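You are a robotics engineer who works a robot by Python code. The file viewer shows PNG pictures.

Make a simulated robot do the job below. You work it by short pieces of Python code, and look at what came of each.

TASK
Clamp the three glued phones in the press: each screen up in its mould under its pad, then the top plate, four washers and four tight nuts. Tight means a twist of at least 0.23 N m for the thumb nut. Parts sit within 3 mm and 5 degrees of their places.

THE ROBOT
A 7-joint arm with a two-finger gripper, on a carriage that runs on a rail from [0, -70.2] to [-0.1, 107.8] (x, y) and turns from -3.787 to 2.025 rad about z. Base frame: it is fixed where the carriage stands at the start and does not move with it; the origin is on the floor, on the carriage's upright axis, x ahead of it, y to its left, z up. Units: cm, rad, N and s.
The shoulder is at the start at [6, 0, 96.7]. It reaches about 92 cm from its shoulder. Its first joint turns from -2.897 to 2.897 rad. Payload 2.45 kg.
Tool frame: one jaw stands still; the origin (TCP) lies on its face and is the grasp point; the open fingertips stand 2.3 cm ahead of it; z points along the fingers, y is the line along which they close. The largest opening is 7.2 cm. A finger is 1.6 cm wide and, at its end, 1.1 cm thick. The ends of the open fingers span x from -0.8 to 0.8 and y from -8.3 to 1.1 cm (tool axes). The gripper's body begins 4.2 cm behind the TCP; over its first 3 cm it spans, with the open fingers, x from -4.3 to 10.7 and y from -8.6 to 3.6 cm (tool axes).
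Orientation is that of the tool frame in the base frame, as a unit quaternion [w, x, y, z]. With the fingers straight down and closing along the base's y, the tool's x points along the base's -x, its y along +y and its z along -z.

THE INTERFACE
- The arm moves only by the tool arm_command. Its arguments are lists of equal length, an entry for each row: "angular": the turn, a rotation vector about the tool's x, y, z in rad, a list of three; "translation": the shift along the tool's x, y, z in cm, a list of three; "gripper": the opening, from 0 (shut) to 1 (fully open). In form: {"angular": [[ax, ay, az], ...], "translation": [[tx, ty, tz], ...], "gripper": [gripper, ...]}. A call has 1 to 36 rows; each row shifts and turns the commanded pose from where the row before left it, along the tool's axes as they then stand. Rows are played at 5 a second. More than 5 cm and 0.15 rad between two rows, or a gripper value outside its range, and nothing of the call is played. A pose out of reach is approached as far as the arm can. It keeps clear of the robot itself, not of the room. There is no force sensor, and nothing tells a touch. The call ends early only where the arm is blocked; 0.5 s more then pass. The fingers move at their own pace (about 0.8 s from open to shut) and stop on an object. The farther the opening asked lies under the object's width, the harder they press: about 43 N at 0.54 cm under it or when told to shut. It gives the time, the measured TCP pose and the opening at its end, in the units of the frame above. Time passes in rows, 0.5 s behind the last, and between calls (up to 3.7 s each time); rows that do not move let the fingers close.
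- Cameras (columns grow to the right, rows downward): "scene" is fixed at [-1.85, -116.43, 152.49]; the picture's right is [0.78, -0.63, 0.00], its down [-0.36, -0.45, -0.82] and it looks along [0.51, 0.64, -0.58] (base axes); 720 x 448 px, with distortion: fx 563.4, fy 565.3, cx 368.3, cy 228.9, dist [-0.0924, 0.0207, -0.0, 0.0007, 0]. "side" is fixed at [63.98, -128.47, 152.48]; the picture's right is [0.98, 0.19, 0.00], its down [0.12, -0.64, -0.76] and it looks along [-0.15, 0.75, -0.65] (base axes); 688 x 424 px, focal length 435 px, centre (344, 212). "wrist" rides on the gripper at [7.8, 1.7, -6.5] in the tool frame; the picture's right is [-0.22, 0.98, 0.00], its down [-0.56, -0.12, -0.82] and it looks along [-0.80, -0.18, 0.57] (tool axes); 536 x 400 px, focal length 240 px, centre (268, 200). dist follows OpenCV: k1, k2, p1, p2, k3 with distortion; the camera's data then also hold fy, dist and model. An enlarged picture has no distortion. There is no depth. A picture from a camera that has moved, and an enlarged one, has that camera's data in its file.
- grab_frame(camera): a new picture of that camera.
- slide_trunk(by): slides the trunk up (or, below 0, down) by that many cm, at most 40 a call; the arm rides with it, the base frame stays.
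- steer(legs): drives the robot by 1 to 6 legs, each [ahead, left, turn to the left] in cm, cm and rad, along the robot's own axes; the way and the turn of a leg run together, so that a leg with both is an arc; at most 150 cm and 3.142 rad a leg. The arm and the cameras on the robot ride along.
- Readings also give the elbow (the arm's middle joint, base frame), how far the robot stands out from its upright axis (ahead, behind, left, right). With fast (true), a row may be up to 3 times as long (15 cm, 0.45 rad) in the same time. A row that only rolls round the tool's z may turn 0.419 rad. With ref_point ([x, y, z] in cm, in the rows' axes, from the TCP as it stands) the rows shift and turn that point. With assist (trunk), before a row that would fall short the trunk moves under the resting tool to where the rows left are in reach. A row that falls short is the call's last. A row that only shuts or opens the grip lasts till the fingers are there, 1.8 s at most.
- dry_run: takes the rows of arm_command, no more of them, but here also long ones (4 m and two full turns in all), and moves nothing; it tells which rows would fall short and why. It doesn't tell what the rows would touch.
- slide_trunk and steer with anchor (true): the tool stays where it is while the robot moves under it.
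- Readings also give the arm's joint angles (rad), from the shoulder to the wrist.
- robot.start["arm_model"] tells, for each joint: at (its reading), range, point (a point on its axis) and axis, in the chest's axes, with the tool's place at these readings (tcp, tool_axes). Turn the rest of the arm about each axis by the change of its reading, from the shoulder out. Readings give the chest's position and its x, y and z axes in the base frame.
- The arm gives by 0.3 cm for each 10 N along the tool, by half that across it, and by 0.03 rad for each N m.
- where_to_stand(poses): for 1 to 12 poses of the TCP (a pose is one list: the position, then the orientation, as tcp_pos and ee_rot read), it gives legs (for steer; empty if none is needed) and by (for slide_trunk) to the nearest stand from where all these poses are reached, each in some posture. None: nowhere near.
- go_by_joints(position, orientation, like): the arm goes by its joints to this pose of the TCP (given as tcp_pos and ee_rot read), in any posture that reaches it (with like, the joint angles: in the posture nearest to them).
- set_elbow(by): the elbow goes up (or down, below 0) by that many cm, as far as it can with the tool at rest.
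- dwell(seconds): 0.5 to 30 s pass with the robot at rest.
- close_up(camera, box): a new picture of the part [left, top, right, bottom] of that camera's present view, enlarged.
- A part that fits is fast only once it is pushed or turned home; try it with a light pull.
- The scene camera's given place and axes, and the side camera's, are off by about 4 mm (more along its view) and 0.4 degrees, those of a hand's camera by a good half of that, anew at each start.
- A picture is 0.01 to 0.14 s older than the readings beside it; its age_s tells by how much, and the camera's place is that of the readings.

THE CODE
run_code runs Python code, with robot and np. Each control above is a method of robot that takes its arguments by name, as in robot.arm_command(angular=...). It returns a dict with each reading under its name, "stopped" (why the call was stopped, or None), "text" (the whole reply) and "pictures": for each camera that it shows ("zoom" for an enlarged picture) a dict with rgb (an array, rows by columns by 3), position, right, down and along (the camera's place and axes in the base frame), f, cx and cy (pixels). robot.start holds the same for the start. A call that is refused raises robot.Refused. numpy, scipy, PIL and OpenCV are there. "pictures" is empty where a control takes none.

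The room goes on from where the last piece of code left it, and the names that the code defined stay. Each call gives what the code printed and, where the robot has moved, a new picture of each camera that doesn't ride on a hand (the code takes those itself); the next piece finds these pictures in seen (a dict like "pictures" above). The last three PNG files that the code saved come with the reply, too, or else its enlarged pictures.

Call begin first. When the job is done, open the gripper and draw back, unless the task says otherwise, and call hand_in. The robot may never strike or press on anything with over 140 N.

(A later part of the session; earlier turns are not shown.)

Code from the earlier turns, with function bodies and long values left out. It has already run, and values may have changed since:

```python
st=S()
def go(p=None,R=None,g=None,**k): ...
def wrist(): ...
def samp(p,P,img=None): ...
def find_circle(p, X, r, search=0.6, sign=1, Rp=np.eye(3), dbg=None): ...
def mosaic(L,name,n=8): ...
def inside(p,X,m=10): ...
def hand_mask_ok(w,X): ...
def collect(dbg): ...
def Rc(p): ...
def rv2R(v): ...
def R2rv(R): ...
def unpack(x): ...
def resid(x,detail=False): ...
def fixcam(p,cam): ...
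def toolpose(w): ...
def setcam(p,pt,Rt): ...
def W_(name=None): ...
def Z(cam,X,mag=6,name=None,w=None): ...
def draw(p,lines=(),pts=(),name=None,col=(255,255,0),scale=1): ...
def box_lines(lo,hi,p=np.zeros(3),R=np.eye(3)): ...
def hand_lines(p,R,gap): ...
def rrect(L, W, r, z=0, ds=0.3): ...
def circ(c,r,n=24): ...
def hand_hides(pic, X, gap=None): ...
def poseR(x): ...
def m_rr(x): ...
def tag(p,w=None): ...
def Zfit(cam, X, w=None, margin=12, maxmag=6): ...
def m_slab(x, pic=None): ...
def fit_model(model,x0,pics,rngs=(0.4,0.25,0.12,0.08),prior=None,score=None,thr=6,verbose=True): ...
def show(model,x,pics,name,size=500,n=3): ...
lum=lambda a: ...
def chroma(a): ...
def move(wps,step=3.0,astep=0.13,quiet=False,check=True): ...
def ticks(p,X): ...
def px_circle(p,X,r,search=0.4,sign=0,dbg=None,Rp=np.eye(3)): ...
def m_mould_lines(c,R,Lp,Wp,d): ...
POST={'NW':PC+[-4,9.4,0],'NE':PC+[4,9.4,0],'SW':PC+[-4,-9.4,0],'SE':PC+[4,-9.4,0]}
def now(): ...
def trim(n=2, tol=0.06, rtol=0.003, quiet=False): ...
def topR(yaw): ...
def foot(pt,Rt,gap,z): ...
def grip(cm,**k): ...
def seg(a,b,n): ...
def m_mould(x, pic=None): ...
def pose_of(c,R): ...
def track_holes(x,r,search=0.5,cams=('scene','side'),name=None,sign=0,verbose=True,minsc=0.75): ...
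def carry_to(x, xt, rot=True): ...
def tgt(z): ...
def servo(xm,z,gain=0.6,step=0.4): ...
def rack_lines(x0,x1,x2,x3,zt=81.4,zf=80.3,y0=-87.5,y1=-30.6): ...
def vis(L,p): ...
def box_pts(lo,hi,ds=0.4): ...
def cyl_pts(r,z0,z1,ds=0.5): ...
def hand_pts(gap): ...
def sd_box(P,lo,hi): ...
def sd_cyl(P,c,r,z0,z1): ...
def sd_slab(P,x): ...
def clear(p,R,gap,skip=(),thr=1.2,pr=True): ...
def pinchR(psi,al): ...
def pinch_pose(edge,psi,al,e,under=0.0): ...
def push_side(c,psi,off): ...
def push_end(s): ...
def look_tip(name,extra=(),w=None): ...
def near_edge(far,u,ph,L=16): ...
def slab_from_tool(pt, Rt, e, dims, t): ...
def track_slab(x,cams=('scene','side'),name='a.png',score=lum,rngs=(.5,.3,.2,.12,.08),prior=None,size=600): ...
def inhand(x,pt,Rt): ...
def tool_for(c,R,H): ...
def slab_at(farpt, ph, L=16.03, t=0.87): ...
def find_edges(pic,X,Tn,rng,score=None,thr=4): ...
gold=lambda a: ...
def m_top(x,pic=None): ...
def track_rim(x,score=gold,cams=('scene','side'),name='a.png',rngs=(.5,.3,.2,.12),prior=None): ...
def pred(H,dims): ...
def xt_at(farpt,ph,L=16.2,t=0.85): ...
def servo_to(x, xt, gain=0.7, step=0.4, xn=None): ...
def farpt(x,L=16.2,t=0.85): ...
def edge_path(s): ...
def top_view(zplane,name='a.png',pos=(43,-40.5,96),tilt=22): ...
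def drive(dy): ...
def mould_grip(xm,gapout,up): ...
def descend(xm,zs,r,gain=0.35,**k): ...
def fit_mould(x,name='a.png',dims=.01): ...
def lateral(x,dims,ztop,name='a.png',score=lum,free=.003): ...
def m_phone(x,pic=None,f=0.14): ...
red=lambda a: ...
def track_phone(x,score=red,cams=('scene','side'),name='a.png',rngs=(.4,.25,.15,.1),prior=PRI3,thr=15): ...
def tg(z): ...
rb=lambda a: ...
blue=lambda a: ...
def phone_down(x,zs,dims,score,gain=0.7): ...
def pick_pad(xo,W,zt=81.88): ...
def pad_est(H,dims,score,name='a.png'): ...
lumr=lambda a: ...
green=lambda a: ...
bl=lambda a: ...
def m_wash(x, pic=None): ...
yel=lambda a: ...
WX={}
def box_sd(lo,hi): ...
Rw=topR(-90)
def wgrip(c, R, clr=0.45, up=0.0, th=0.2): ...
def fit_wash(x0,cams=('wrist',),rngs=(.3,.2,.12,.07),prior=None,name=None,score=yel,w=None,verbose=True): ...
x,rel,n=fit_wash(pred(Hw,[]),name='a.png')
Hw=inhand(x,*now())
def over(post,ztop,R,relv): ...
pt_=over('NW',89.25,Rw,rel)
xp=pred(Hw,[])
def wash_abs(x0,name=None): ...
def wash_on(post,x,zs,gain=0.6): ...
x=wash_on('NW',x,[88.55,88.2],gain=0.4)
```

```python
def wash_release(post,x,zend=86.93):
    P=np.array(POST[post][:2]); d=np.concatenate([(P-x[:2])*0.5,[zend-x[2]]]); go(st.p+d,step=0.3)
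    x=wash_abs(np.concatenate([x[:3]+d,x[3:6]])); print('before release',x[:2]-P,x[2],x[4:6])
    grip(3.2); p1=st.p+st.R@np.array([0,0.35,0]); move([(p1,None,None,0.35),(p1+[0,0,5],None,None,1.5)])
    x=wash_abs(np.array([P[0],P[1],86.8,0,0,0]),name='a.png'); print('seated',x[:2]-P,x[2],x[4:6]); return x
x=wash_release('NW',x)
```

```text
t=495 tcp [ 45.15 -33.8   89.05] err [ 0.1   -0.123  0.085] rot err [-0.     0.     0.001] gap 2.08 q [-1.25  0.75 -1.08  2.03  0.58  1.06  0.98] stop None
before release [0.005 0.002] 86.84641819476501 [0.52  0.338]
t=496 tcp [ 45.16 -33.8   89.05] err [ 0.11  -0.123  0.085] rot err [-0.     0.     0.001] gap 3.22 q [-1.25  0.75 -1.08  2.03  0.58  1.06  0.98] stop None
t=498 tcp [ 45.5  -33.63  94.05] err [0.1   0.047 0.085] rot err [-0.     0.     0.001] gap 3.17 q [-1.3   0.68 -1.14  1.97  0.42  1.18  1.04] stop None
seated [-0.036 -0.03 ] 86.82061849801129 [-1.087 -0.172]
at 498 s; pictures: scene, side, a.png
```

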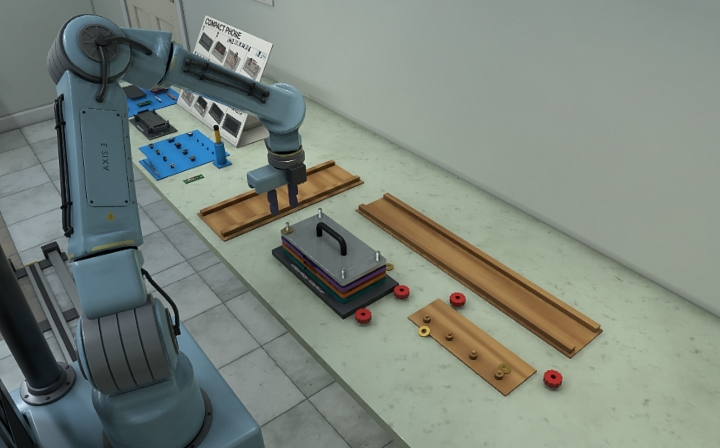

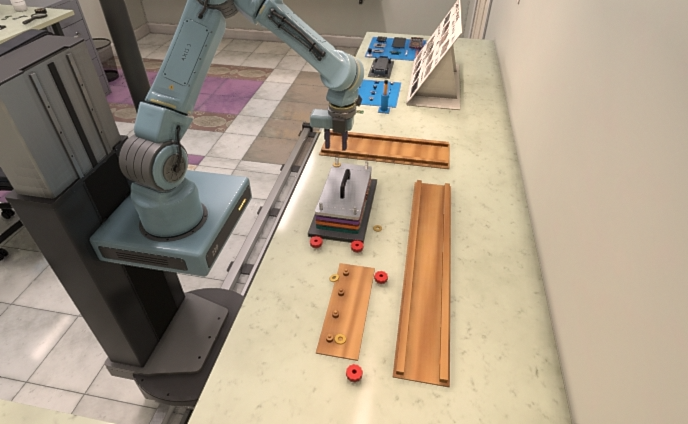

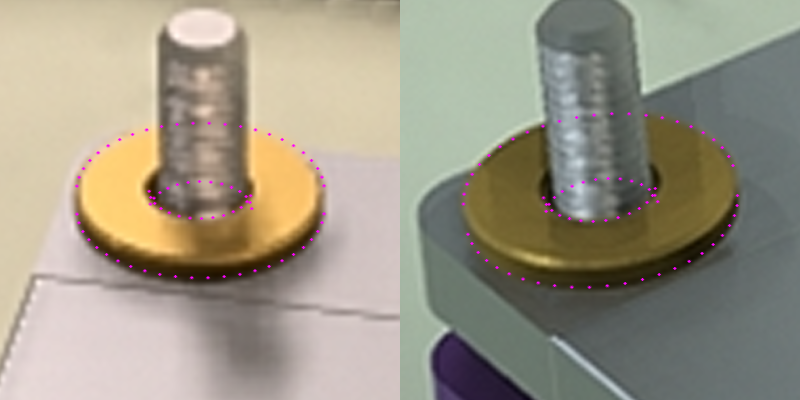

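```python
for yaw in range(-180,181,15):
    R=topR(yaw); p=wgrip(WX['w2'],R); print(yaw,[c for c in clear(p,R,3.2,skip=('table','floor'),thr=1.6,pr=False)][:4])
```

```text
-180 [(0.68, 'bbox', 'posts'), (0.73, 'bbox', 'stack'), (0.73, 'bbox', 'top')]
-165 [(0.34, 'body', 'stack'), (0.34, 'body', 'top'), (0.73, 'bbox', 'stack'), (0.73, 'bbox', 'top')]
-150 [(-0.07, 'body', 'stack'), (-0.07, 'body', 'top'), (0.41, 'moving', 'base'), (0.75, 'bbox', 'stack')]
-135 [(-0.07, 'body', 'stack'), (-0.07, 'body', 'top'), (-0.04, 'moving', 'base'), (1.11, 'bbox', 'stack')]
-120 [(-0.29, 'moving', 'base'), (-0.07, 'body', 'stack'), (-0.07, 'body', 'top'), (0.78, 'moving', 'stack')]
-105 [(-0.37, 'moving', 'base'), (-0.07, 'body', 'stack'), (-0.07, 'body', 'top'), (0.66, 'moving', 'stack')]
-90 [(-0.25, 'moving', 'base'), (-0.07, 'body', 'stack'), (-0.07, 'body', 'top'), (0.69, 'body', 'posts')]
-75 [(-0.37, 'moving', 'base'), (-0.24, 'body', 'posts'), (-0.07, 'body', 'stack'), (-0.07, 'body', 'top')]
-60 [(-0.29, 'moving', 'base'), (-0.24, 'body', 'posts'), (-0.07, 'body', 'stack'), (-0.07, 'body', 'top')]
-45 [(-0.23, 'body', 'posts'), (-0.07, 'body', 'stack'), (-0.07, 'body', 'top'), (-0.04, 'moving', 'base')]
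-30 [(-0.07, 'body', 'stack'), (-0.07, 'body', 'top'), (0.41, 'moving', 'base'), (0.42, 'cam', 'handle')]
-15 [(-0.65, 'cam', 'handle'), (0.67, 'body', 'top'), (0.71, 'body', 'stack'), (0.98, 'bracket', 'handle')]
0 [(-0.63, 'cam', 'handle'), (-0.09, 'bracket', 'handle'), (1.04, 'cam', 'stack'), (1.04, 'cam', 'top')]
15 [(-0.64, 'cam', 'handle'), (-0.49, 'bracket', 'handle'), (0.95, 'body', 'stack'), (0.95, 'body', 'top')]
30 [(0.14, 'body', 'stack'), (0.14, 'body', 'top'), (0.36, 'cam', 'handle'), (0.46, 'fixed', 'base')]
45 [(-0.07, 'body', 'stack'), (-0.07, 'body', 'top'), (0.01, 'fixed', 'base'), (1.04, 'cam', 'stack')]
60 [(-0.21, 'fixed', 'base'), (-0.07, 'body', 'stack'), (-0.07, 'body', 'top'), (0.86, 'fixed', 'top')]
75 [(-0.28, 'fixed', 'base'), (-0.07, 'body', 'stack'), (-0.07, 'body', 'top'), (0.75, 'fixed', 'top')]
90 [(-0.19, 'fixed', 'base'), (-0.07, 'body', 'stack'), (-0.07, 'body', 'top'), (0.86, 'fixed', 'top')]
105 [(-0.28, 'fixed', 'base'), (-0.07, 'body', 'stack'), (-0.07, 'body', 'top'), (0.73, 'bbox', 'stack')]
120 [(-0.21, 'fixed', 'base'), (-0.07, 'body', 'stack'), (-0.07, 'body', 'top'), (0.73, 'bbox', 'stack')]
135 [(-0.07, 'body', 'stack'), (-0.07, 'body', 'top'), (0.01, 'fixed', 'base'), (0.73, 'bbox', 'stack')]
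150 [(0.14, 'body', 'stack'), (0.14, 'body', 'top'), (0.46, 'fixed', 'base'), (0.73, 'bbox', 'stack')]
165 [(0.72, 'bbox', 'posts'), (0.73, 'bbox', 'stack'), (0.73, 'bbox', 'top'), (0.95, 'body', 'stack')]
180 [(0.68, 'bbox', 'posts'), (0.73, 'bbox', 'stack'), (0.73, 'bbox', 'top')]
at 498 s; pictures: none, as the robot has not moved
```

```python
WX['w2']=np.concatenate([wash_abs(WX['w2'])[:3],[0,0,0]]); print(WX['w2'])
R2=topR(-180); pw=wgrip(WX['w2'],R2)
move([([st.p[0],st.p[1],96],None,None,2),([pw[0],pw[1],96],R2,3.2/7.2,2.0),(pw+[0,0,2.2],None,None,2.0)]); trim()
x,rel,n=fit_wash(WX['w2'],prior=[1,1,.05,.001,1,1,.003,.01,.003],name='a.png')
Z('side',[55,-50,86],5,'b.png');
```

```text
[ 57.416 -49.266  80.14    0.      0.      0.   ]
t=502 tcp [ 57.29 -50.76  84.5 ] err [-0.126  0.056  0.   ] rot err [ 0.004  0.002 -0.002] gap 3.17 q [-0.83  1.18 -1.33  1.8   0.79  1.5   1.84] stop None
trim 1 err [ 0.081 -0.017  0.056] rot [-0.003  0.007 -0.003]
fit [ 57.483 -49.365  80.151   0.      0.143   0.088   1.091   0.448   0.2  ] n [76] med 0.0093
  in tool [ 0.013 -1.483  4.4  ] normal [-0.006  0.006 -1.   ]
at 503 s; pictures: scene, side, a.png, b.png
```

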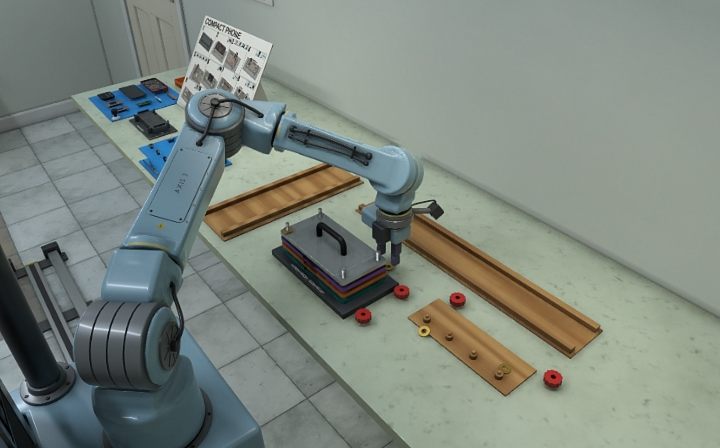

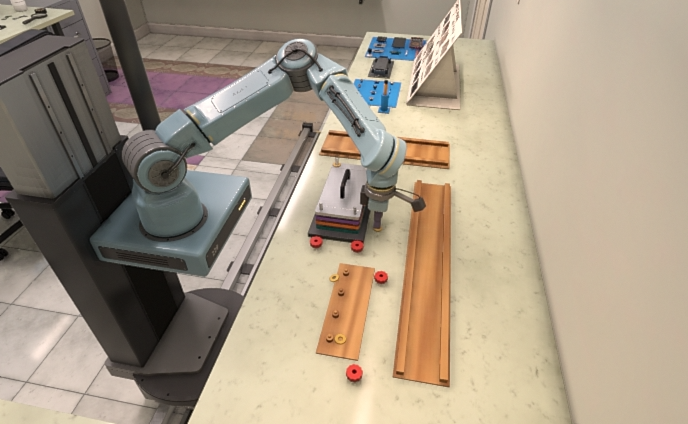

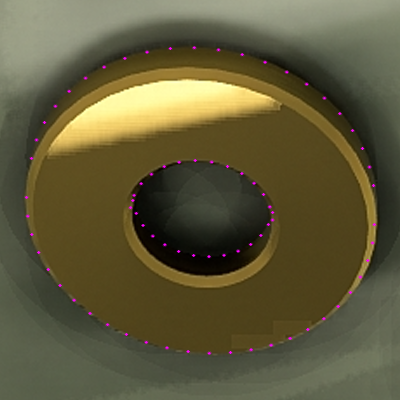

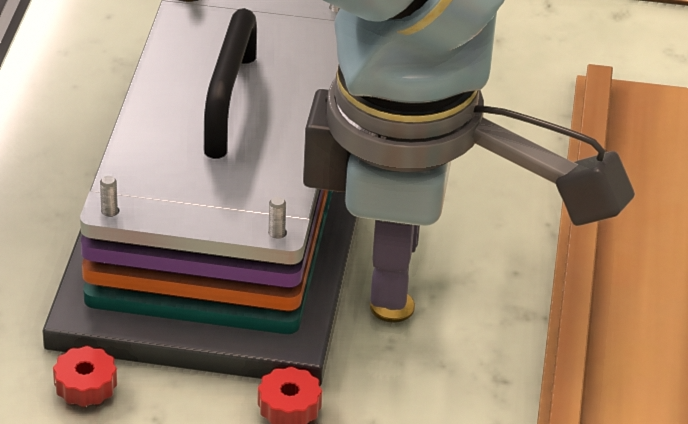

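```python
print([ (k,st.last[k]) for k in st.last if 'elbow' in k])
def wash_pick(x,lift=1.5):
    # tool is above the washer, its axis along the washer's normal
    pr=[1,1,1,.001,1,1,.003,.01,.003]
    x,rel,n=fit_wash(x,prior=pr,verbose=False)
    go(st.p+st.R@(rel-[0,-1.45,2.55]),step=0.5,quiet=True)
    x,rel,n=fit_wash(x,prior=pr,verbose=False); print('low',rel,n)
    d=rel-[0,-1.13,2.10]; p1=st.p+st.R@[d[0],d[1],0]; move([(p1,None,None,0.3),(p1+st.R@[0,0,d[2]],None,None,0.15)])
    x,rel,n=fit_wash(x,prior=pr,verbose=False); print('down',rel,n)
    if rel[2]>2.21:
        go(st.p+st.R@[0,0,rel[2]-2.1],step=0.15); x,rel,n=fit_wash(x,prior=pr,verbose=False); print('down',rel,n)
    grip(2.45,quiet=True); grip(1.85)
    x,rel,n=fit_wash(x,verbose=False); print('held',rel,n); Hw=inhand(x,*now())
    go(st.p-st.R[:,2]*lift,step=0.4)
    x,rel,n=fit_wash(pred(Hw,[]),name='a.png',verbose=False); print('lifted',x[:3],rel,n)
    return x,rel,n
x,rel,n=wash_pick(x)
Z('side',[55,-50,86],5,'b.png');
```

```text
[('elbow', [34.2, -29.6, 111.51])]
low [ 0.024 -1.438  2.434] [-0.009  0.009 -1.   ]
t=506 tcp [ 57.46 -50.48  82.4 ] err [-0.032  0.016  0.029] rot err [-0.004  0.006 -0.004] gap 3.17 q [-0.83  1.22 -1.3   1.79  0.83  1.48  1.85] stop None
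down [-0.052 -1.147  2.174] [-0.005  0.01  -1.   ]
t=507 tcp [ 57.47 -50.47  82.38] err [-0.022  0.026  0.009] rot err [-0.004  0.006 -0.004] gap 2.06 q [-0.83  1.22 -1.3   1.79  0.83  1.48  1.85] stop None
held [-0.056 -0.996  2.148] [-0.003  0.011 -1.   ]
t=508 tcp [ 57.5  -50.61  83.8 ] err [ 0.008 -0.114 -0.071] rot err [-0.004  0.006 -0.004] gap 2.06 q [-0.83  1.19 -1.32  1.79  0.8   1.5   1.85] stop None
lifted [ 57.475 -49.675  81.781] [ 0.037 -0.952  2.038] [-0.007 -0.002 -1.   ]
at 508 s; pictures: scene, side, a.png, b.png
```

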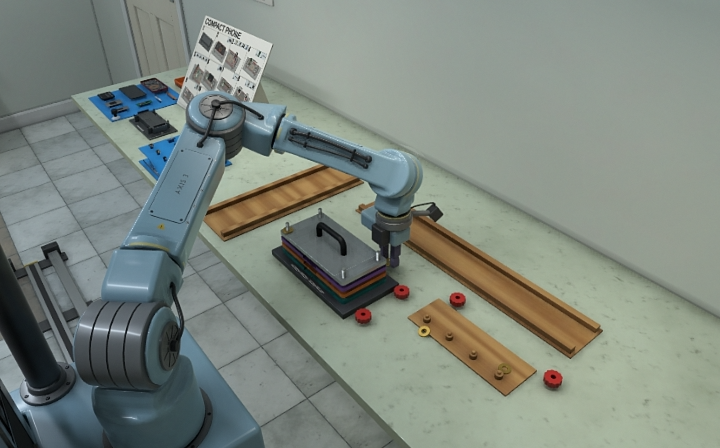

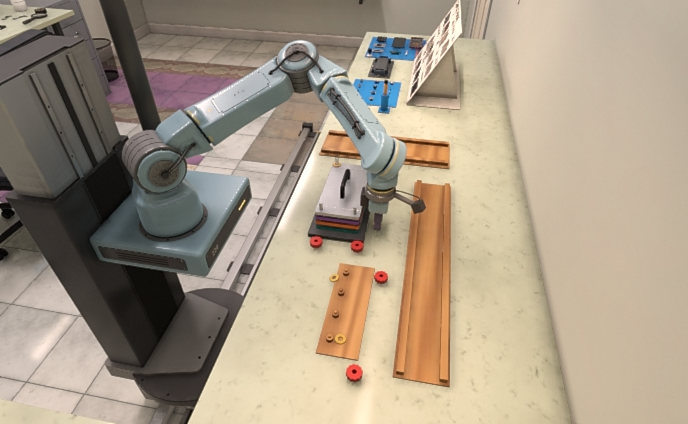

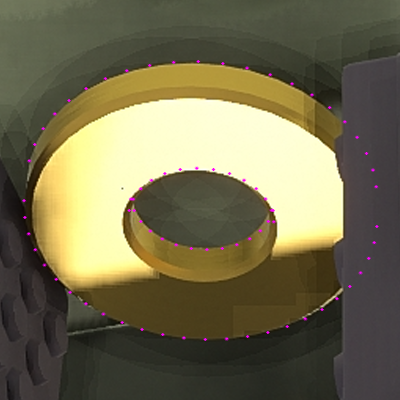

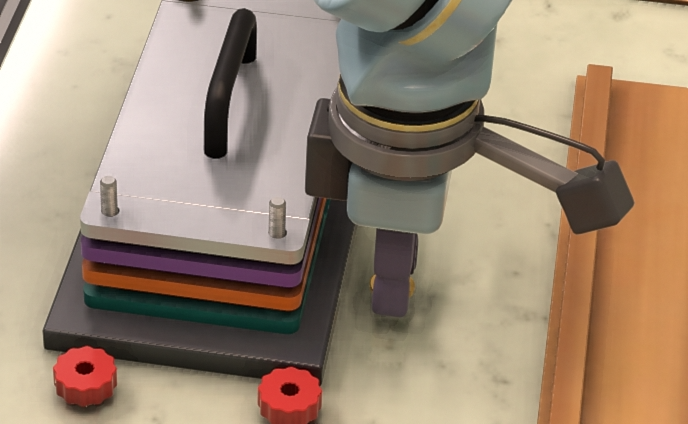

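```python
def wash_carry(post,rel,n=None,zc=95):
    R=Rw
    pt_=over(post,89.25,R,rel)
    move([([st.p[0],st.p[1],zc],None,None,2.0),([pt_[0],pt_[1],zc],R,None,2.0),(pt_,R,None,1.0)])
    pt,Rt=now(); xp=np.concatenate([pt+Rt@rel,[0,0,0]])
    x,rel2,n2=fit_wash(xp,verbose=False); print('in hand',rel2,n2)
    x=wash_abs(x,name='a.png'); print('over',x[:2]-POST[post][:2],x[2],x[4:6]); return x
def wash_thread(post,x):
    x=wash_on(post,x,[88.95])
    for i in range(3):
        if np.hypot(*(x[:2]-POST[post][:2]))<0.075: break
        x=wash_on(post,x,[88.95],gain=0.5)
    return wash_on(post,x,[88.55,88.2],gain=0.4)
x=wash_carry('NE',np.array([-0.05,-1.0,2.14]))
```

```text
t=513 tcp [ 53.1  -33.5   91.32] err [ 0.045  0.08  -0.07 ] rot err [-0.004  0.001 -0.006] gap 2.06 q [-1.08  0.82 -1.03  1.73  0.44  1.26  0.99] stop None
in hand [-0.102 -1.006  2.189] [ 0.004  0.005 -1.   ]
over [0.144 0.105] 89.13826534061477 [0.281 0.363]
at 513 s; pictures: scene, side, a.png
```

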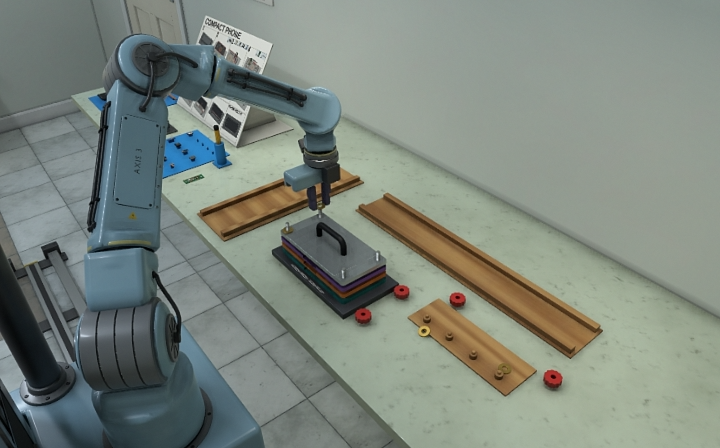

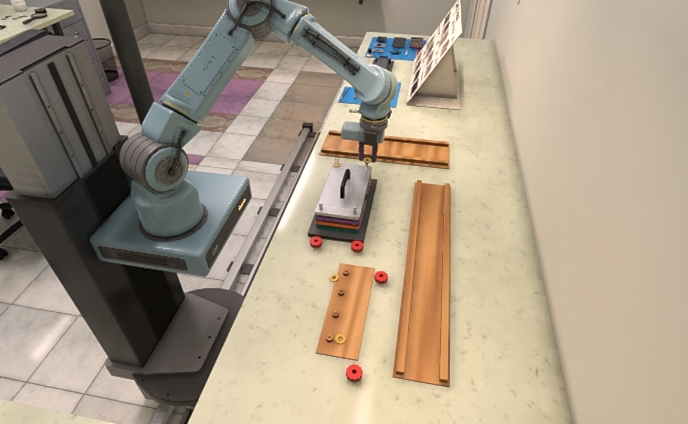

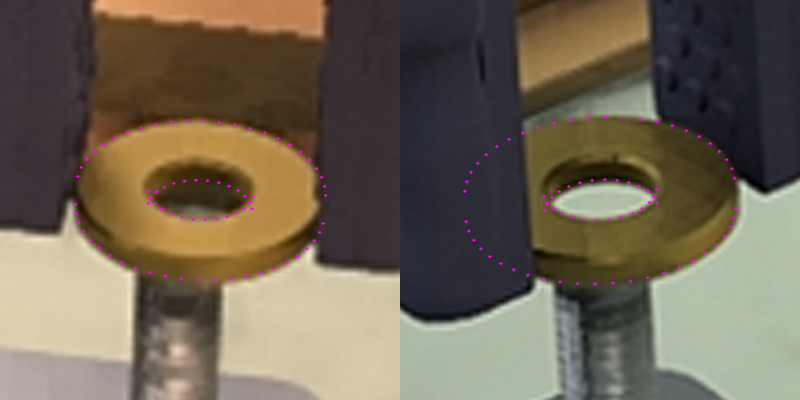

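```python
x=wash_on('NE',x,[89.1],gain=0.9)
x=wash_thread('NE',x)
look_tip('b.png');
```

```text
z 89.1 washer [-0.021  0.089] 89.06 tilt [0.626 0.316]
z 88.95 washer [-0.043 -0.112] 89.01 tilt [0.961 0.64 ]
z 88.95 washer [-0.045  0.041] 88.9 tilt [1.078 1.036]
z 88.55 washer [ 0.063 -0.027] 88.6 tilt [1.779 1.137]
z 88.2 washer [-0.026 -0.066] 88.21 tilt [0.685 0.975]
at 517 s; pictures: scene, side, a.png, b.png
```

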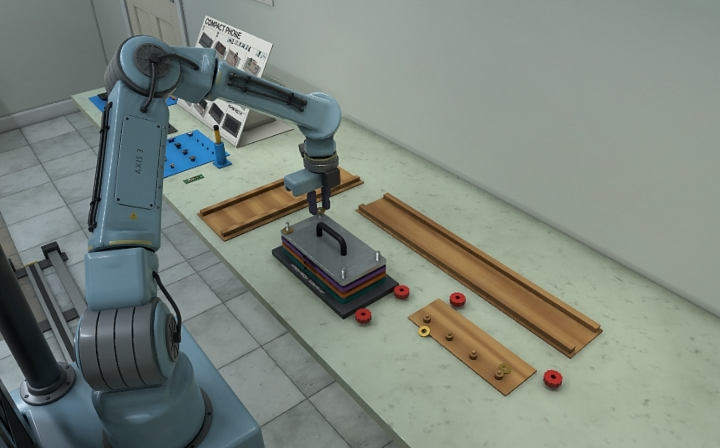

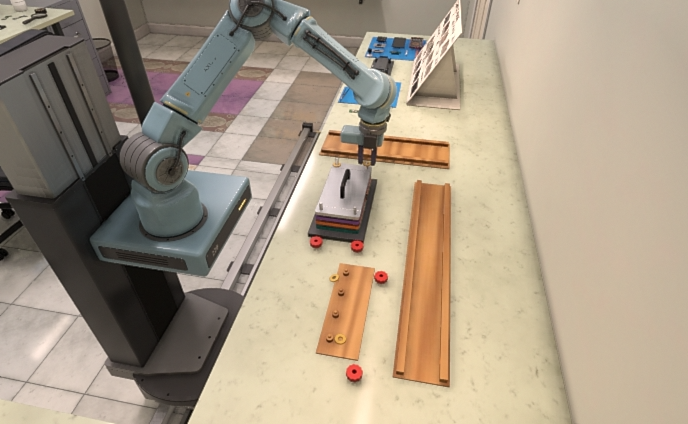

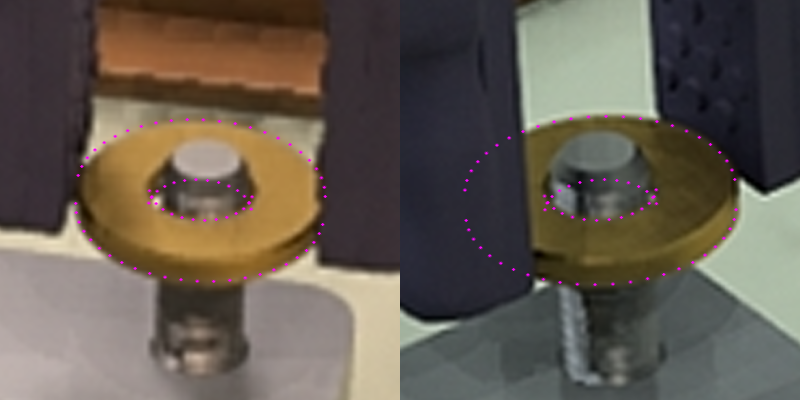

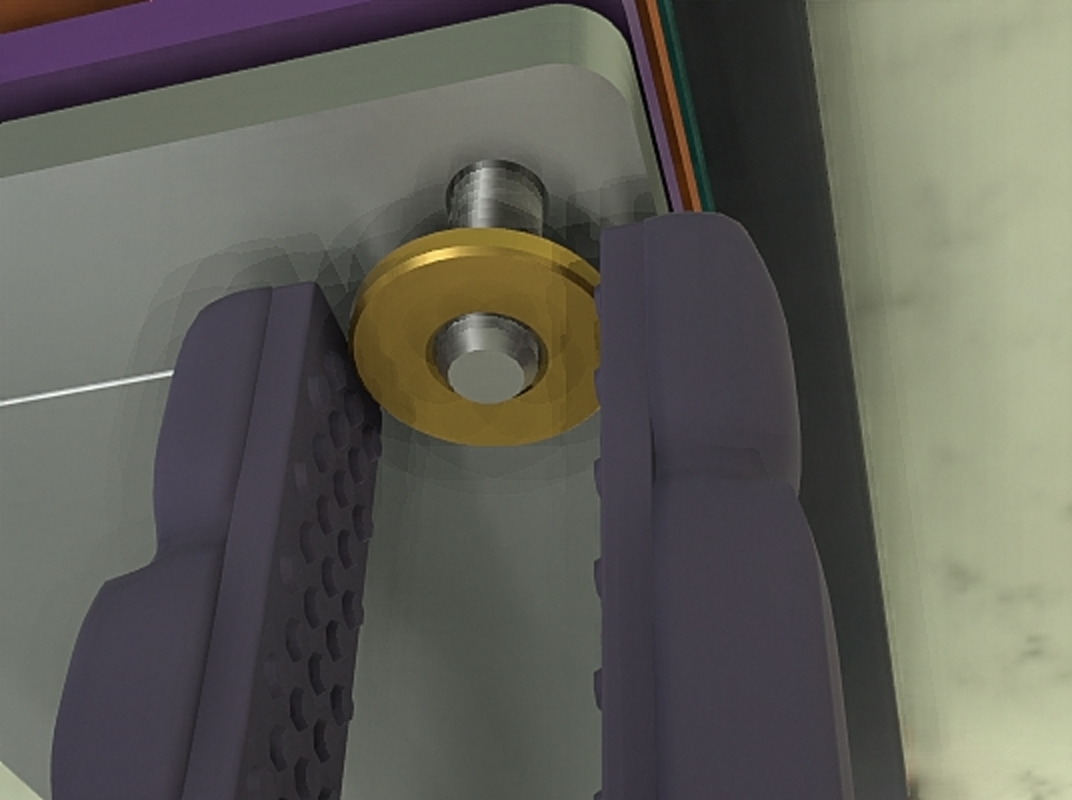

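```python
x=wash_release('NE',x,zend=86.95)
x3,_,_=fit_wash(WX['w3'],cams=('side','scene'),rngs=(.15,.1,.06),name='b.png')
n3=poseR(x3)[:,2]; print(n3)
R3=poseR([0,0,0,0,x3[4]*0.5,x3[5]])@topR(0); pw=wgrip(x3,R3); print(pw); clear(pw,R3,3.2,thr=2.5)
move([([st.p[0],st.p[1],96],None,None,2),([pw[0]-1,pw[1],96],R3,3.2/7.2,2.5),(pw-R3[:,2]*3.5,None,None,2.0),(pw-R3[:,2]*1.5,None,None,1.0)]); trim()
x,rel,n=fit_wash(x3,prior=[1,1,.05,.001,1,1,.003,.01,.003])
look_tip('c.png');
```

```text
t=518 tcp [ 53.07 -33.67  89.11] err [ 0.104 -0.025 -0.06 ] rot err [-0.006  0.006 -0.003] gap 2.06 q [-1.06  0.85 -1.01  1.76  0.5   1.21  0.98] stop None
before release [-0.028 -0.026] 86.91979797691917 [0.116 0.802]
t=519 tcp [ 53.09 -33.67  89.13] err [ 0.124 -0.025 -0.04 ] rot err [-0.006  0.003 -0.006] gap 3.19 q [-1.06  0.85 -1.01  1.76  0.5   1.21  0.98] stop None
t=520 tcp [ 53.47 -33.6   94.06] err [ 0.154  0.045 -0.11 ] rot err [-0.007  0.004 -0.006] gap 3.2 q [-1.08  0.78 -1.04  1.7   0.37  1.31  1.01] stop None
seated [-0.024 -0.057] 86.76944655277211 [-1.137  0.151]
fit [ 50.271 -67.278  80.494  -0.     -0.092 -18.778   1.091   0.436   0.201] n [76, 76] med 0.016
  in tool [-33.609  -2.921  13.799] normal [-0.007 -0.326 -0.945]
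[-0.322  0.002  0.947]
[ 49.576 -65.727  82.538]
[(0.03, 'fixed', 'table'), (0.03, 'moving', 'table'), (0.1, 'fixed', 'pegs'), (0.11, 'moving', 'pegs')]
t=525 tcp [ 49.06 -65.82  84.11] err [-0.033 -0.094  0.152] rot err [-0.003  0.002 -0.001] gap 3.2 q [ 0.27  0.52 -0.01  2.26  0.99  0.13 -1.31] stop None
trim 1 err [-0.06  -0.186 -0.019] rot [ 0.004 -0.003 -0.002]
fit [ 50.239 -67.288  80.494  -0.     -0.118 -18.254   1.09    0.446   0.2  ] n [71] med 0.0103
  in tool [-0.026 -1.387  3.646] normal [-0.012  0.005 -1.   ]
at 526 s; pictures: scene, side, a.png, b.png, c.png
```

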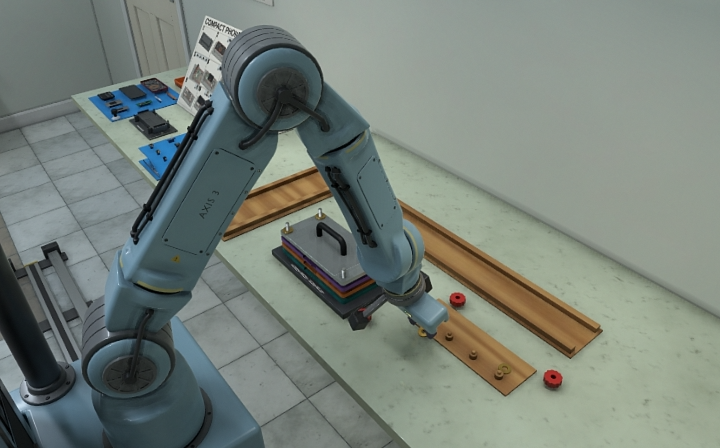

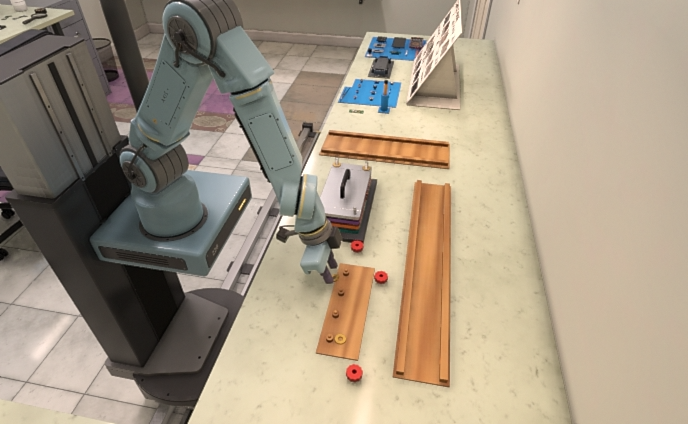

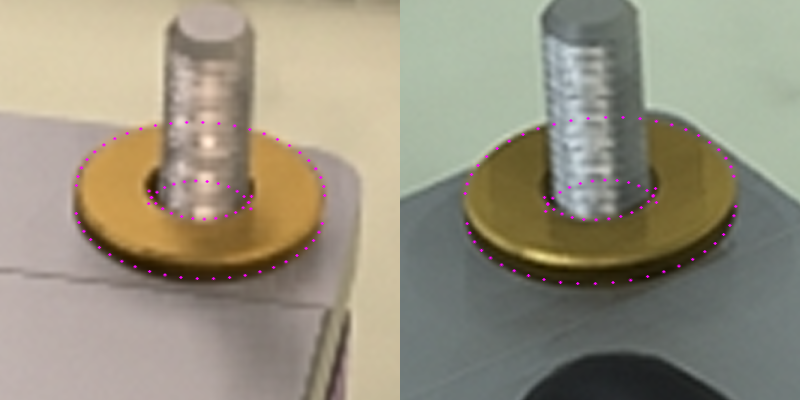

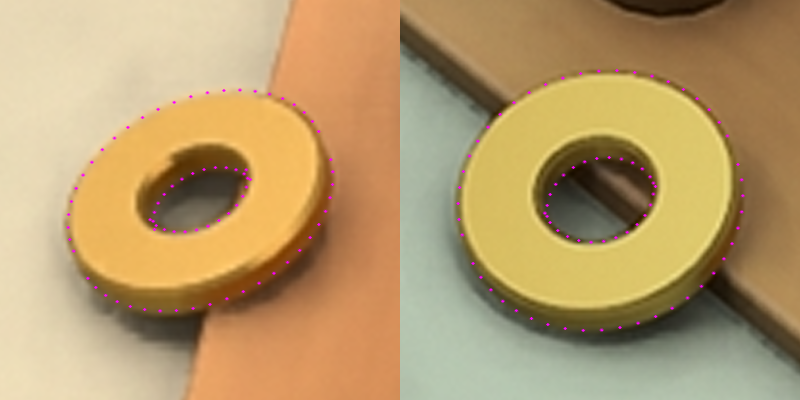

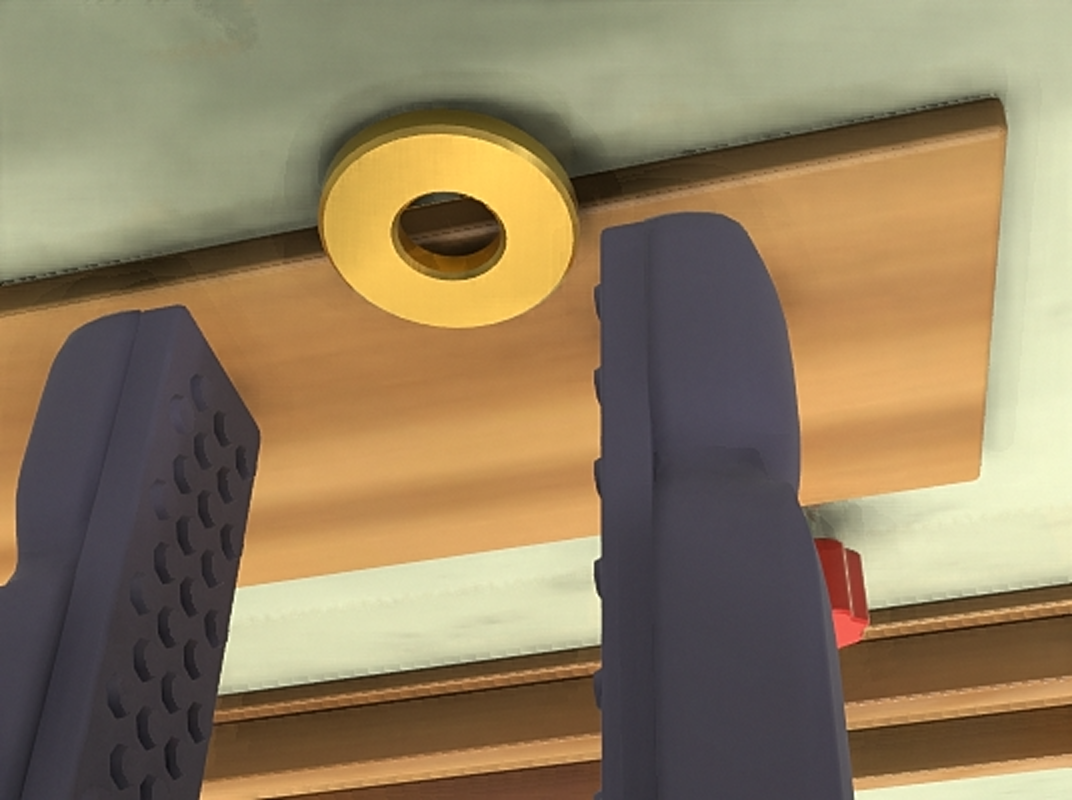

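```python
x,rel,n=wash_pick(x)
look_tip('b.png');
```

```text
low [ 0.119 -1.404  2.442] [-0.026  0.007 -1.   ]
t=528 tcp [ 49.36 -66.03  82.46] err [-0.065 -0.106 -0.136] rot err [ 0.005 -0.002 -0.001] gap 3.2 q [ 0.38  0.56  0.12  2.24  1.03  0.04 -1.34] stop None
down [-0.075 -1.205  2.101] [-0.027  0.007 -1.   ]
t=530 tcp [ 49.36 -66.04  82.47] err [-0.065 -0.116 -0.126] rot err [ 0.003 -0.002  0.   ] gap 2.08 q [ 0.39  0.56  0.12  2.24  1.03  0.05 -1.34] stop None
held [ 0.046 -0.961  1.995] [-0.031  0.001 -1.   ]
t=531 tcp [ 48.82 -66.09  83.98] err [-0.122 -0.167 -0.036] rot err [ 0.005 -0.006  0.001] gap 2.08 q [ 0.32  0.52  0.04  2.25  0.99  0.11 -1.33] stop None
lifted [ 49.658 -67.077  81.975] [-0.072 -1.001  2.137] [-0.003 -0.014 -1.   ]
at 531 s; pictures: scene, side, a.png, b.png
```

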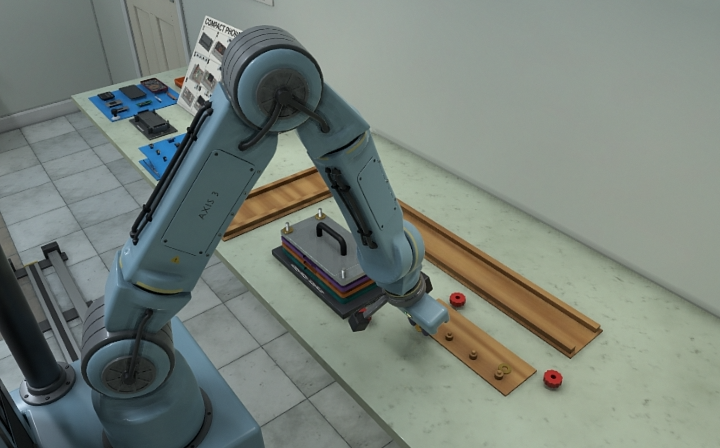

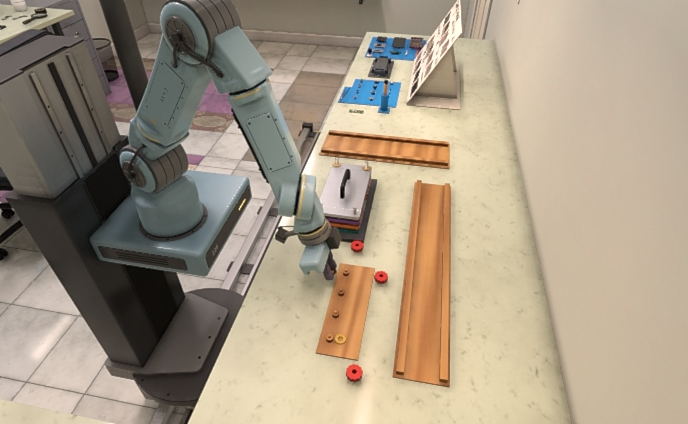

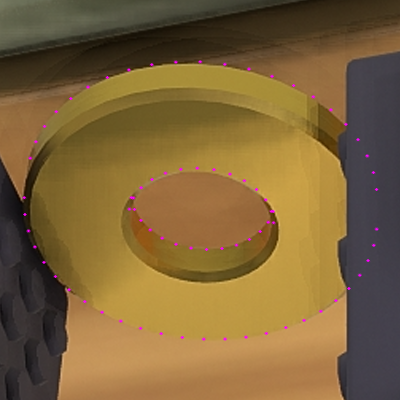

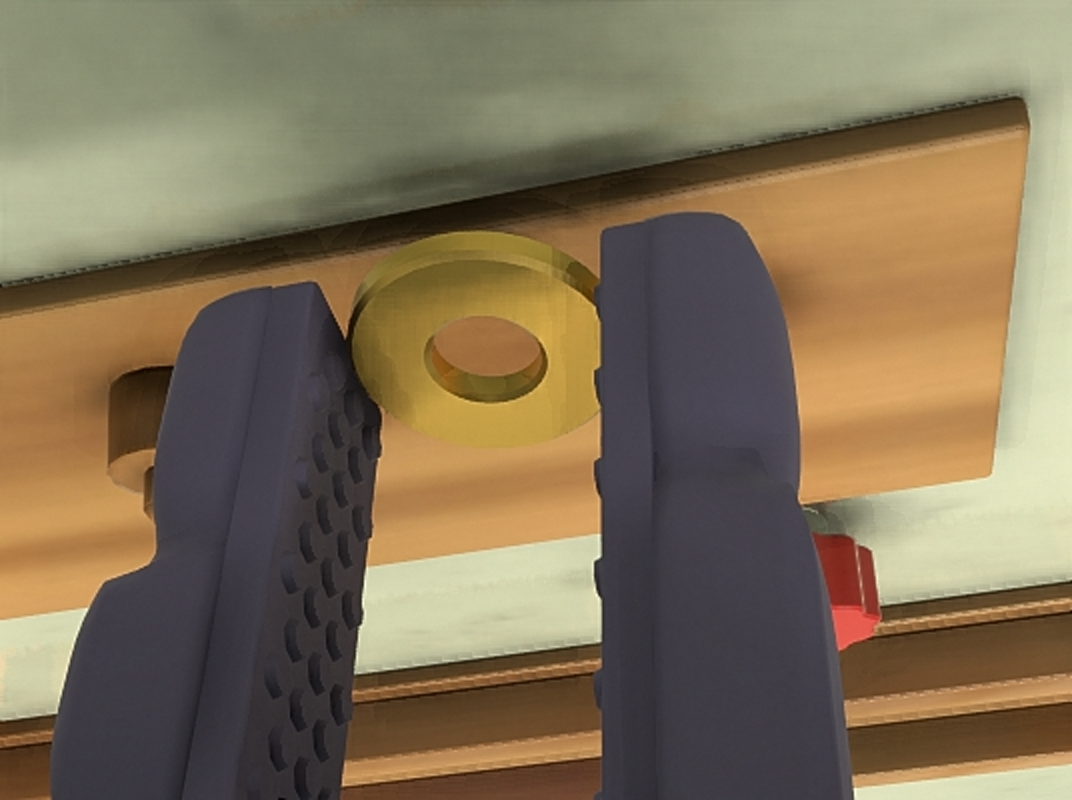

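```python
x=wash_carry('SW',np.array([-0.07,-1.0,2.13]),zc=96)
x=wash_on('SW',x,[89.1],gain=0.8)
x=wash_thread('SW',x)
look_tip('b.png');
```

```text
t=536 tcp [ 44.94 -52.61  91.39] err [-0.115 -0.25   0.01 ] rot err [ 0.006  0.    -0.   ] gap 2.08 q [-0.88  0.56 -1.07  2.18  0.47  0.94  0.66] stop None
in hand [-0.145 -1.029  2.214] [-0.003 -0.017 -1.   ]
over [-0.136 -0.115] 89.20991250811826 [ 0.829 -0.638]
z 89.1 washer [ 0.056 -0.065] 89.06 tilt [ 0.967 -0.624]
z 88.95 washer [-0.027  0.008] 88.94 tilt [ 1.163 -0.663]
z 88.55 washer [0.009 0.058] 88.53 tilt [ 0.869 -0.764]
z 88.2 washer [-0.003  0.005] 88.3 tilt [ 0.342 -0.944]
at 539 s; pictures: scene, side, a.png, b.png
```

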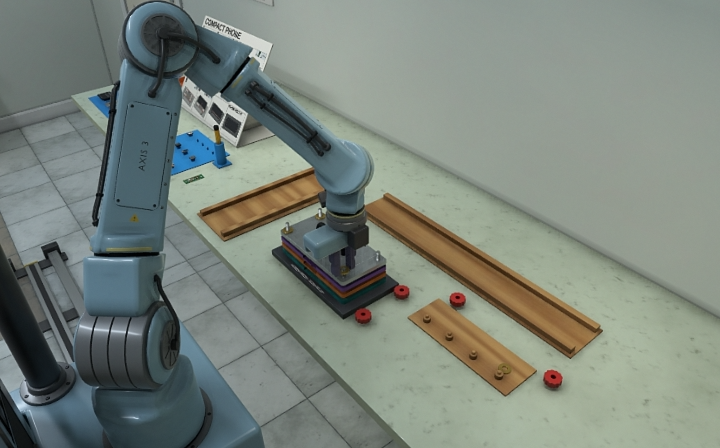

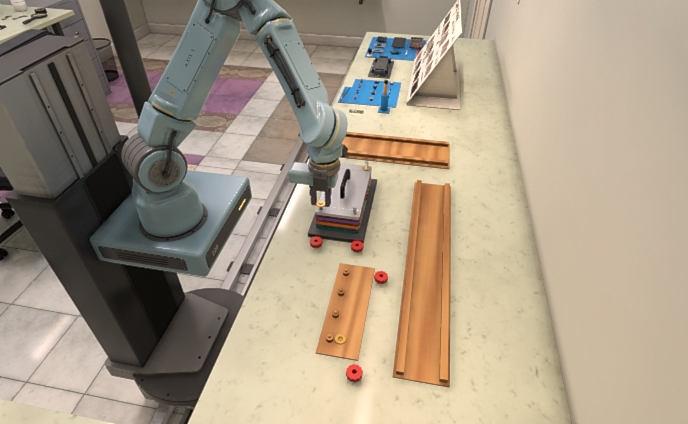

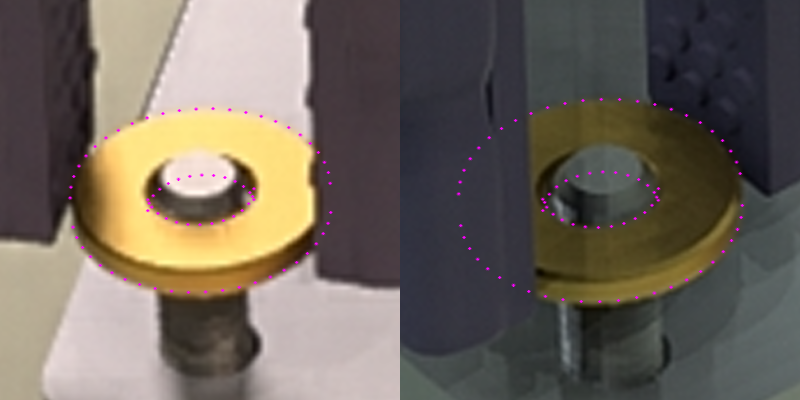

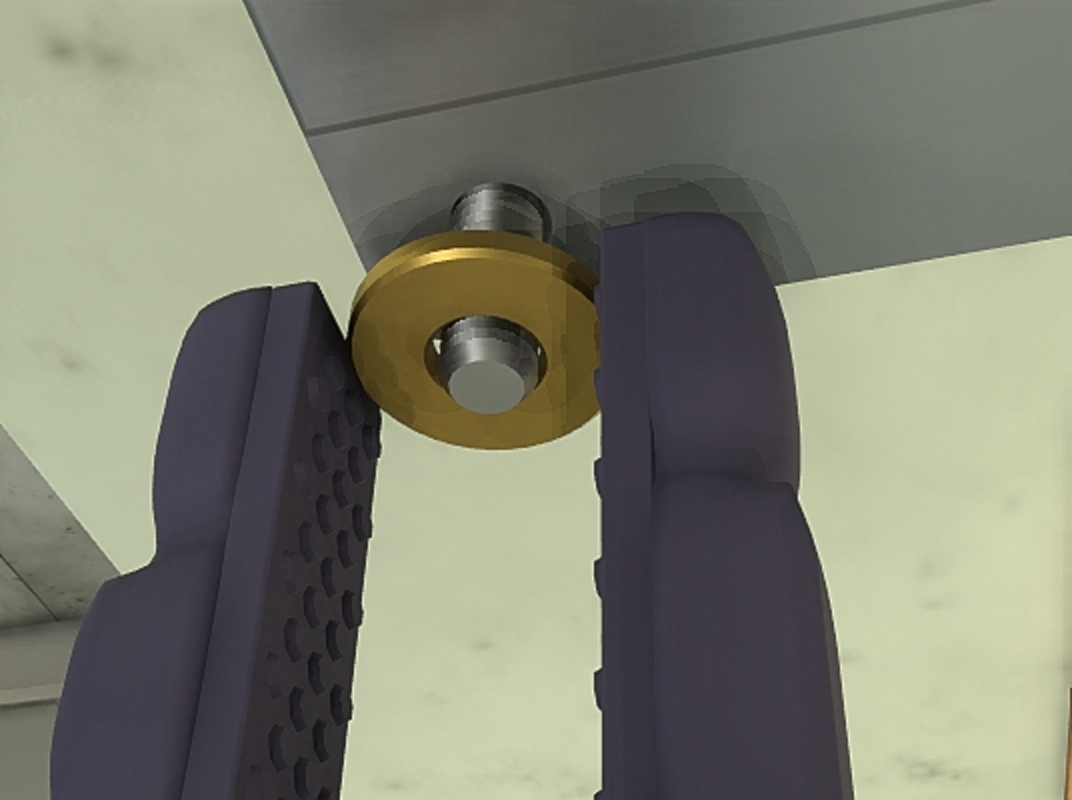

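```python
x=wash_release('SW',x,zend=86.97)
x4,_,_=fit_wash(WX['w4'],cams=('side','scene'),rngs=(.15,.1,.06),name='b.png',score=None)
x4[3:6]=0
pw=wgrip(x4,R2); print(pw); clear(pw,R2,3.2,thr=2.5)
move([([st.p[0],st.p[1],96],None,None,2),([pw[0],pw[1],94],R2,3.2/7.2,2.5),(pw+[0,0,2.2],None,None,2.0)]); trim()
x,rel,n=fit_wash(x4,prior=[1,1,.05,.001,1,1,.003,.01,.003],rngs=(.2,.12,.07))
look_tip('c.png');
```

```text
t=540 tcp [ 45.2  -52.36  89.12] err [ 0.061 -0.102  0.013] rot err [0.006 0.003 0.003] gap 2.08 q [-0.84  0.61 -1.01  2.2   0.55  0.89  0.62] stop None
before release [ 0.041 -0.021] 86.89001890843221 [ 0.356 -1.102]
t=540 tcp [ 45.21 -52.35  89.12] err [ 0.071 -0.092  0.013] rot err [0.006 0.003 0.003] gap 3.15 q [-0.84  0.61 -1.01  2.2   0.55  0.89  0.62] stop None
t=542 tcp [ 45.57 -52.27  94.02] err [ 0.081 -0.012 -0.087] rot err [ 0.006  0.003 -0.   ] gap 3.15 q [-0.92  0.54 -1.13  2.13  0.38  1.02  0.7 ] stop None
seated [ 0.042 -0.014] 86.8968739684298 [-0.484 -0.117]
fit [ 54.58  -82.028  80.561   0.     -0.647  -1.214   1.09    0.461   0.2  ] n [76, 72] med 0.0187
  in tool [-29.814   9.024  13.299] normal [ 0.015 -0.023 -1.   ]
[ 54.58  -83.578  82.721]
[(0.07, 'fixed', 'pegs'), (0.07, 'moving', 'pegs'), (0.36, 'fixed', 'table'), (0.36, 'moving', 'table')]
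t=546 tcp [ 54.63 -83.81  84.6 ] err [ 0.05  -0.232 -0.321] rot err [ 0.004  0.    -0.002] gap 3.15 q [-0.11  1.15 -1.2   1.59  0.71  1.46  1.4 ] stop None
trim 1 err [-0.097 -0.097  0.173] rot [-0.002  0.003  0.005]
fit [ 54.5   -82.061  80.544  -0.     -0.115  -0.058   1.089   0.465   0.2  ] n [74] med 0.0175
  in tool [ 0.038 -1.623  4.547] normal [-0.004 -0.    -1.   ]
at 548 s; pictures: scene, side, a.png, b.png, c.png
```

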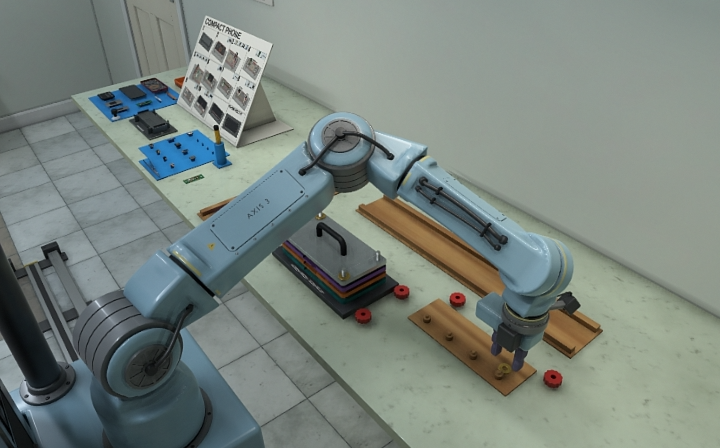

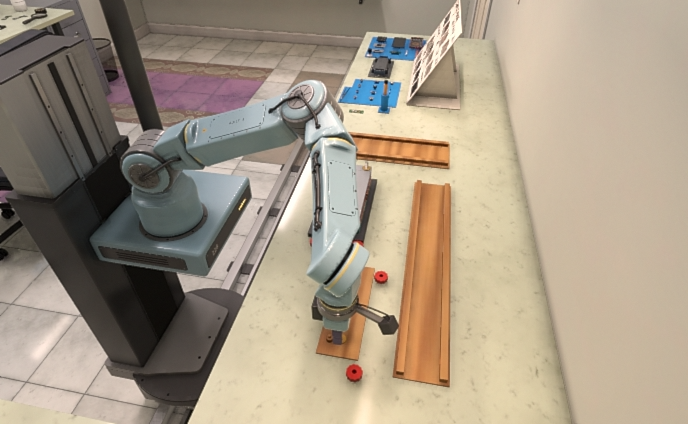

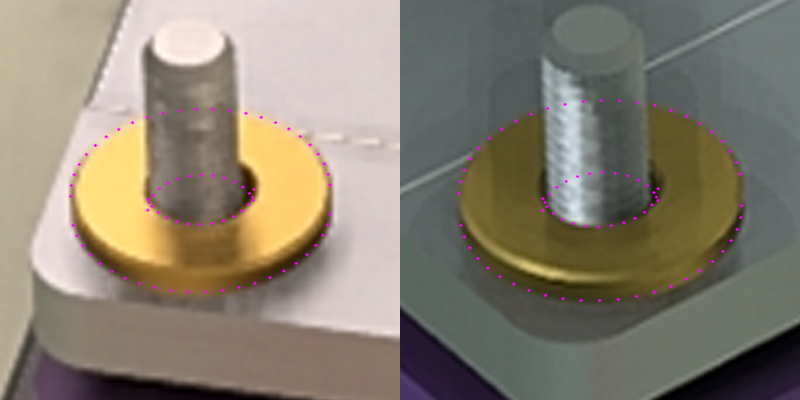

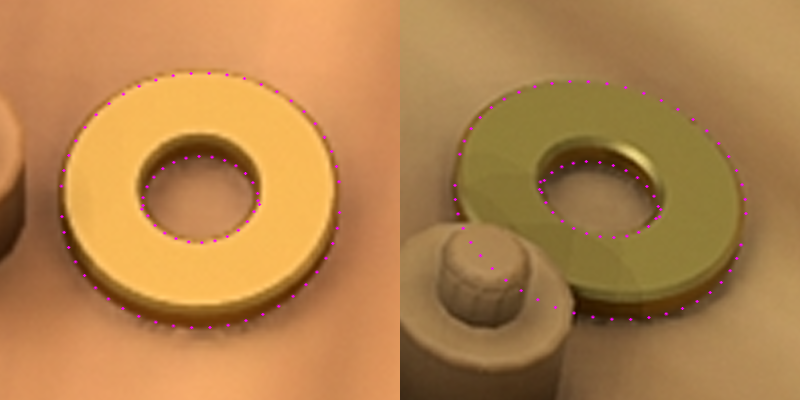

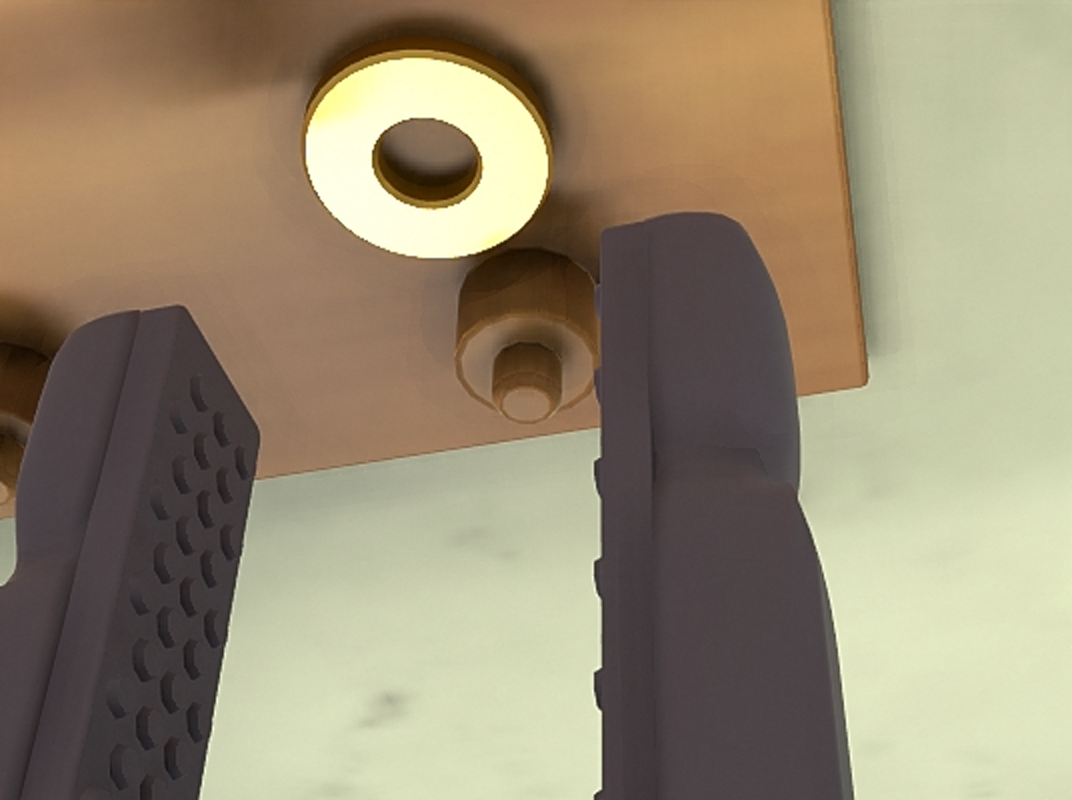

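```python
go(st.p+st.R@(rel-[0,-1.45,2.6]),step=0.5)
gb=lambda a:300*(a[...,1]-a[...,2])/(a[...,0]+25)
x,rel,n=fit_wash(x4,prior=[1,1,.1,.001,1,1,.003,.01,.003],rngs=(.25,.15,.1,.07),score=gb,name='a.png')
look_tip('c.png');
```

```text
t=549 tcp [ 54.52 -83.52  83.24] err [-0.098 -0.115  0.266] rot err [-0.002  0.002  0.006] gap 3.15 q [-0.11  1.17 -1.19  1.61  0.74  1.43  1.39] stop None
fit [ 54.541 -82.017  80.642  -0.      0.365   0.551   1.091   0.451   0.2  ] n [73] med 0.0097
  in tool [ 0.027 -1.491  2.545] normal [ 0.008  0.008 -1.   ]
at 549 s; pictures: scene, side, a.png, c.png
```

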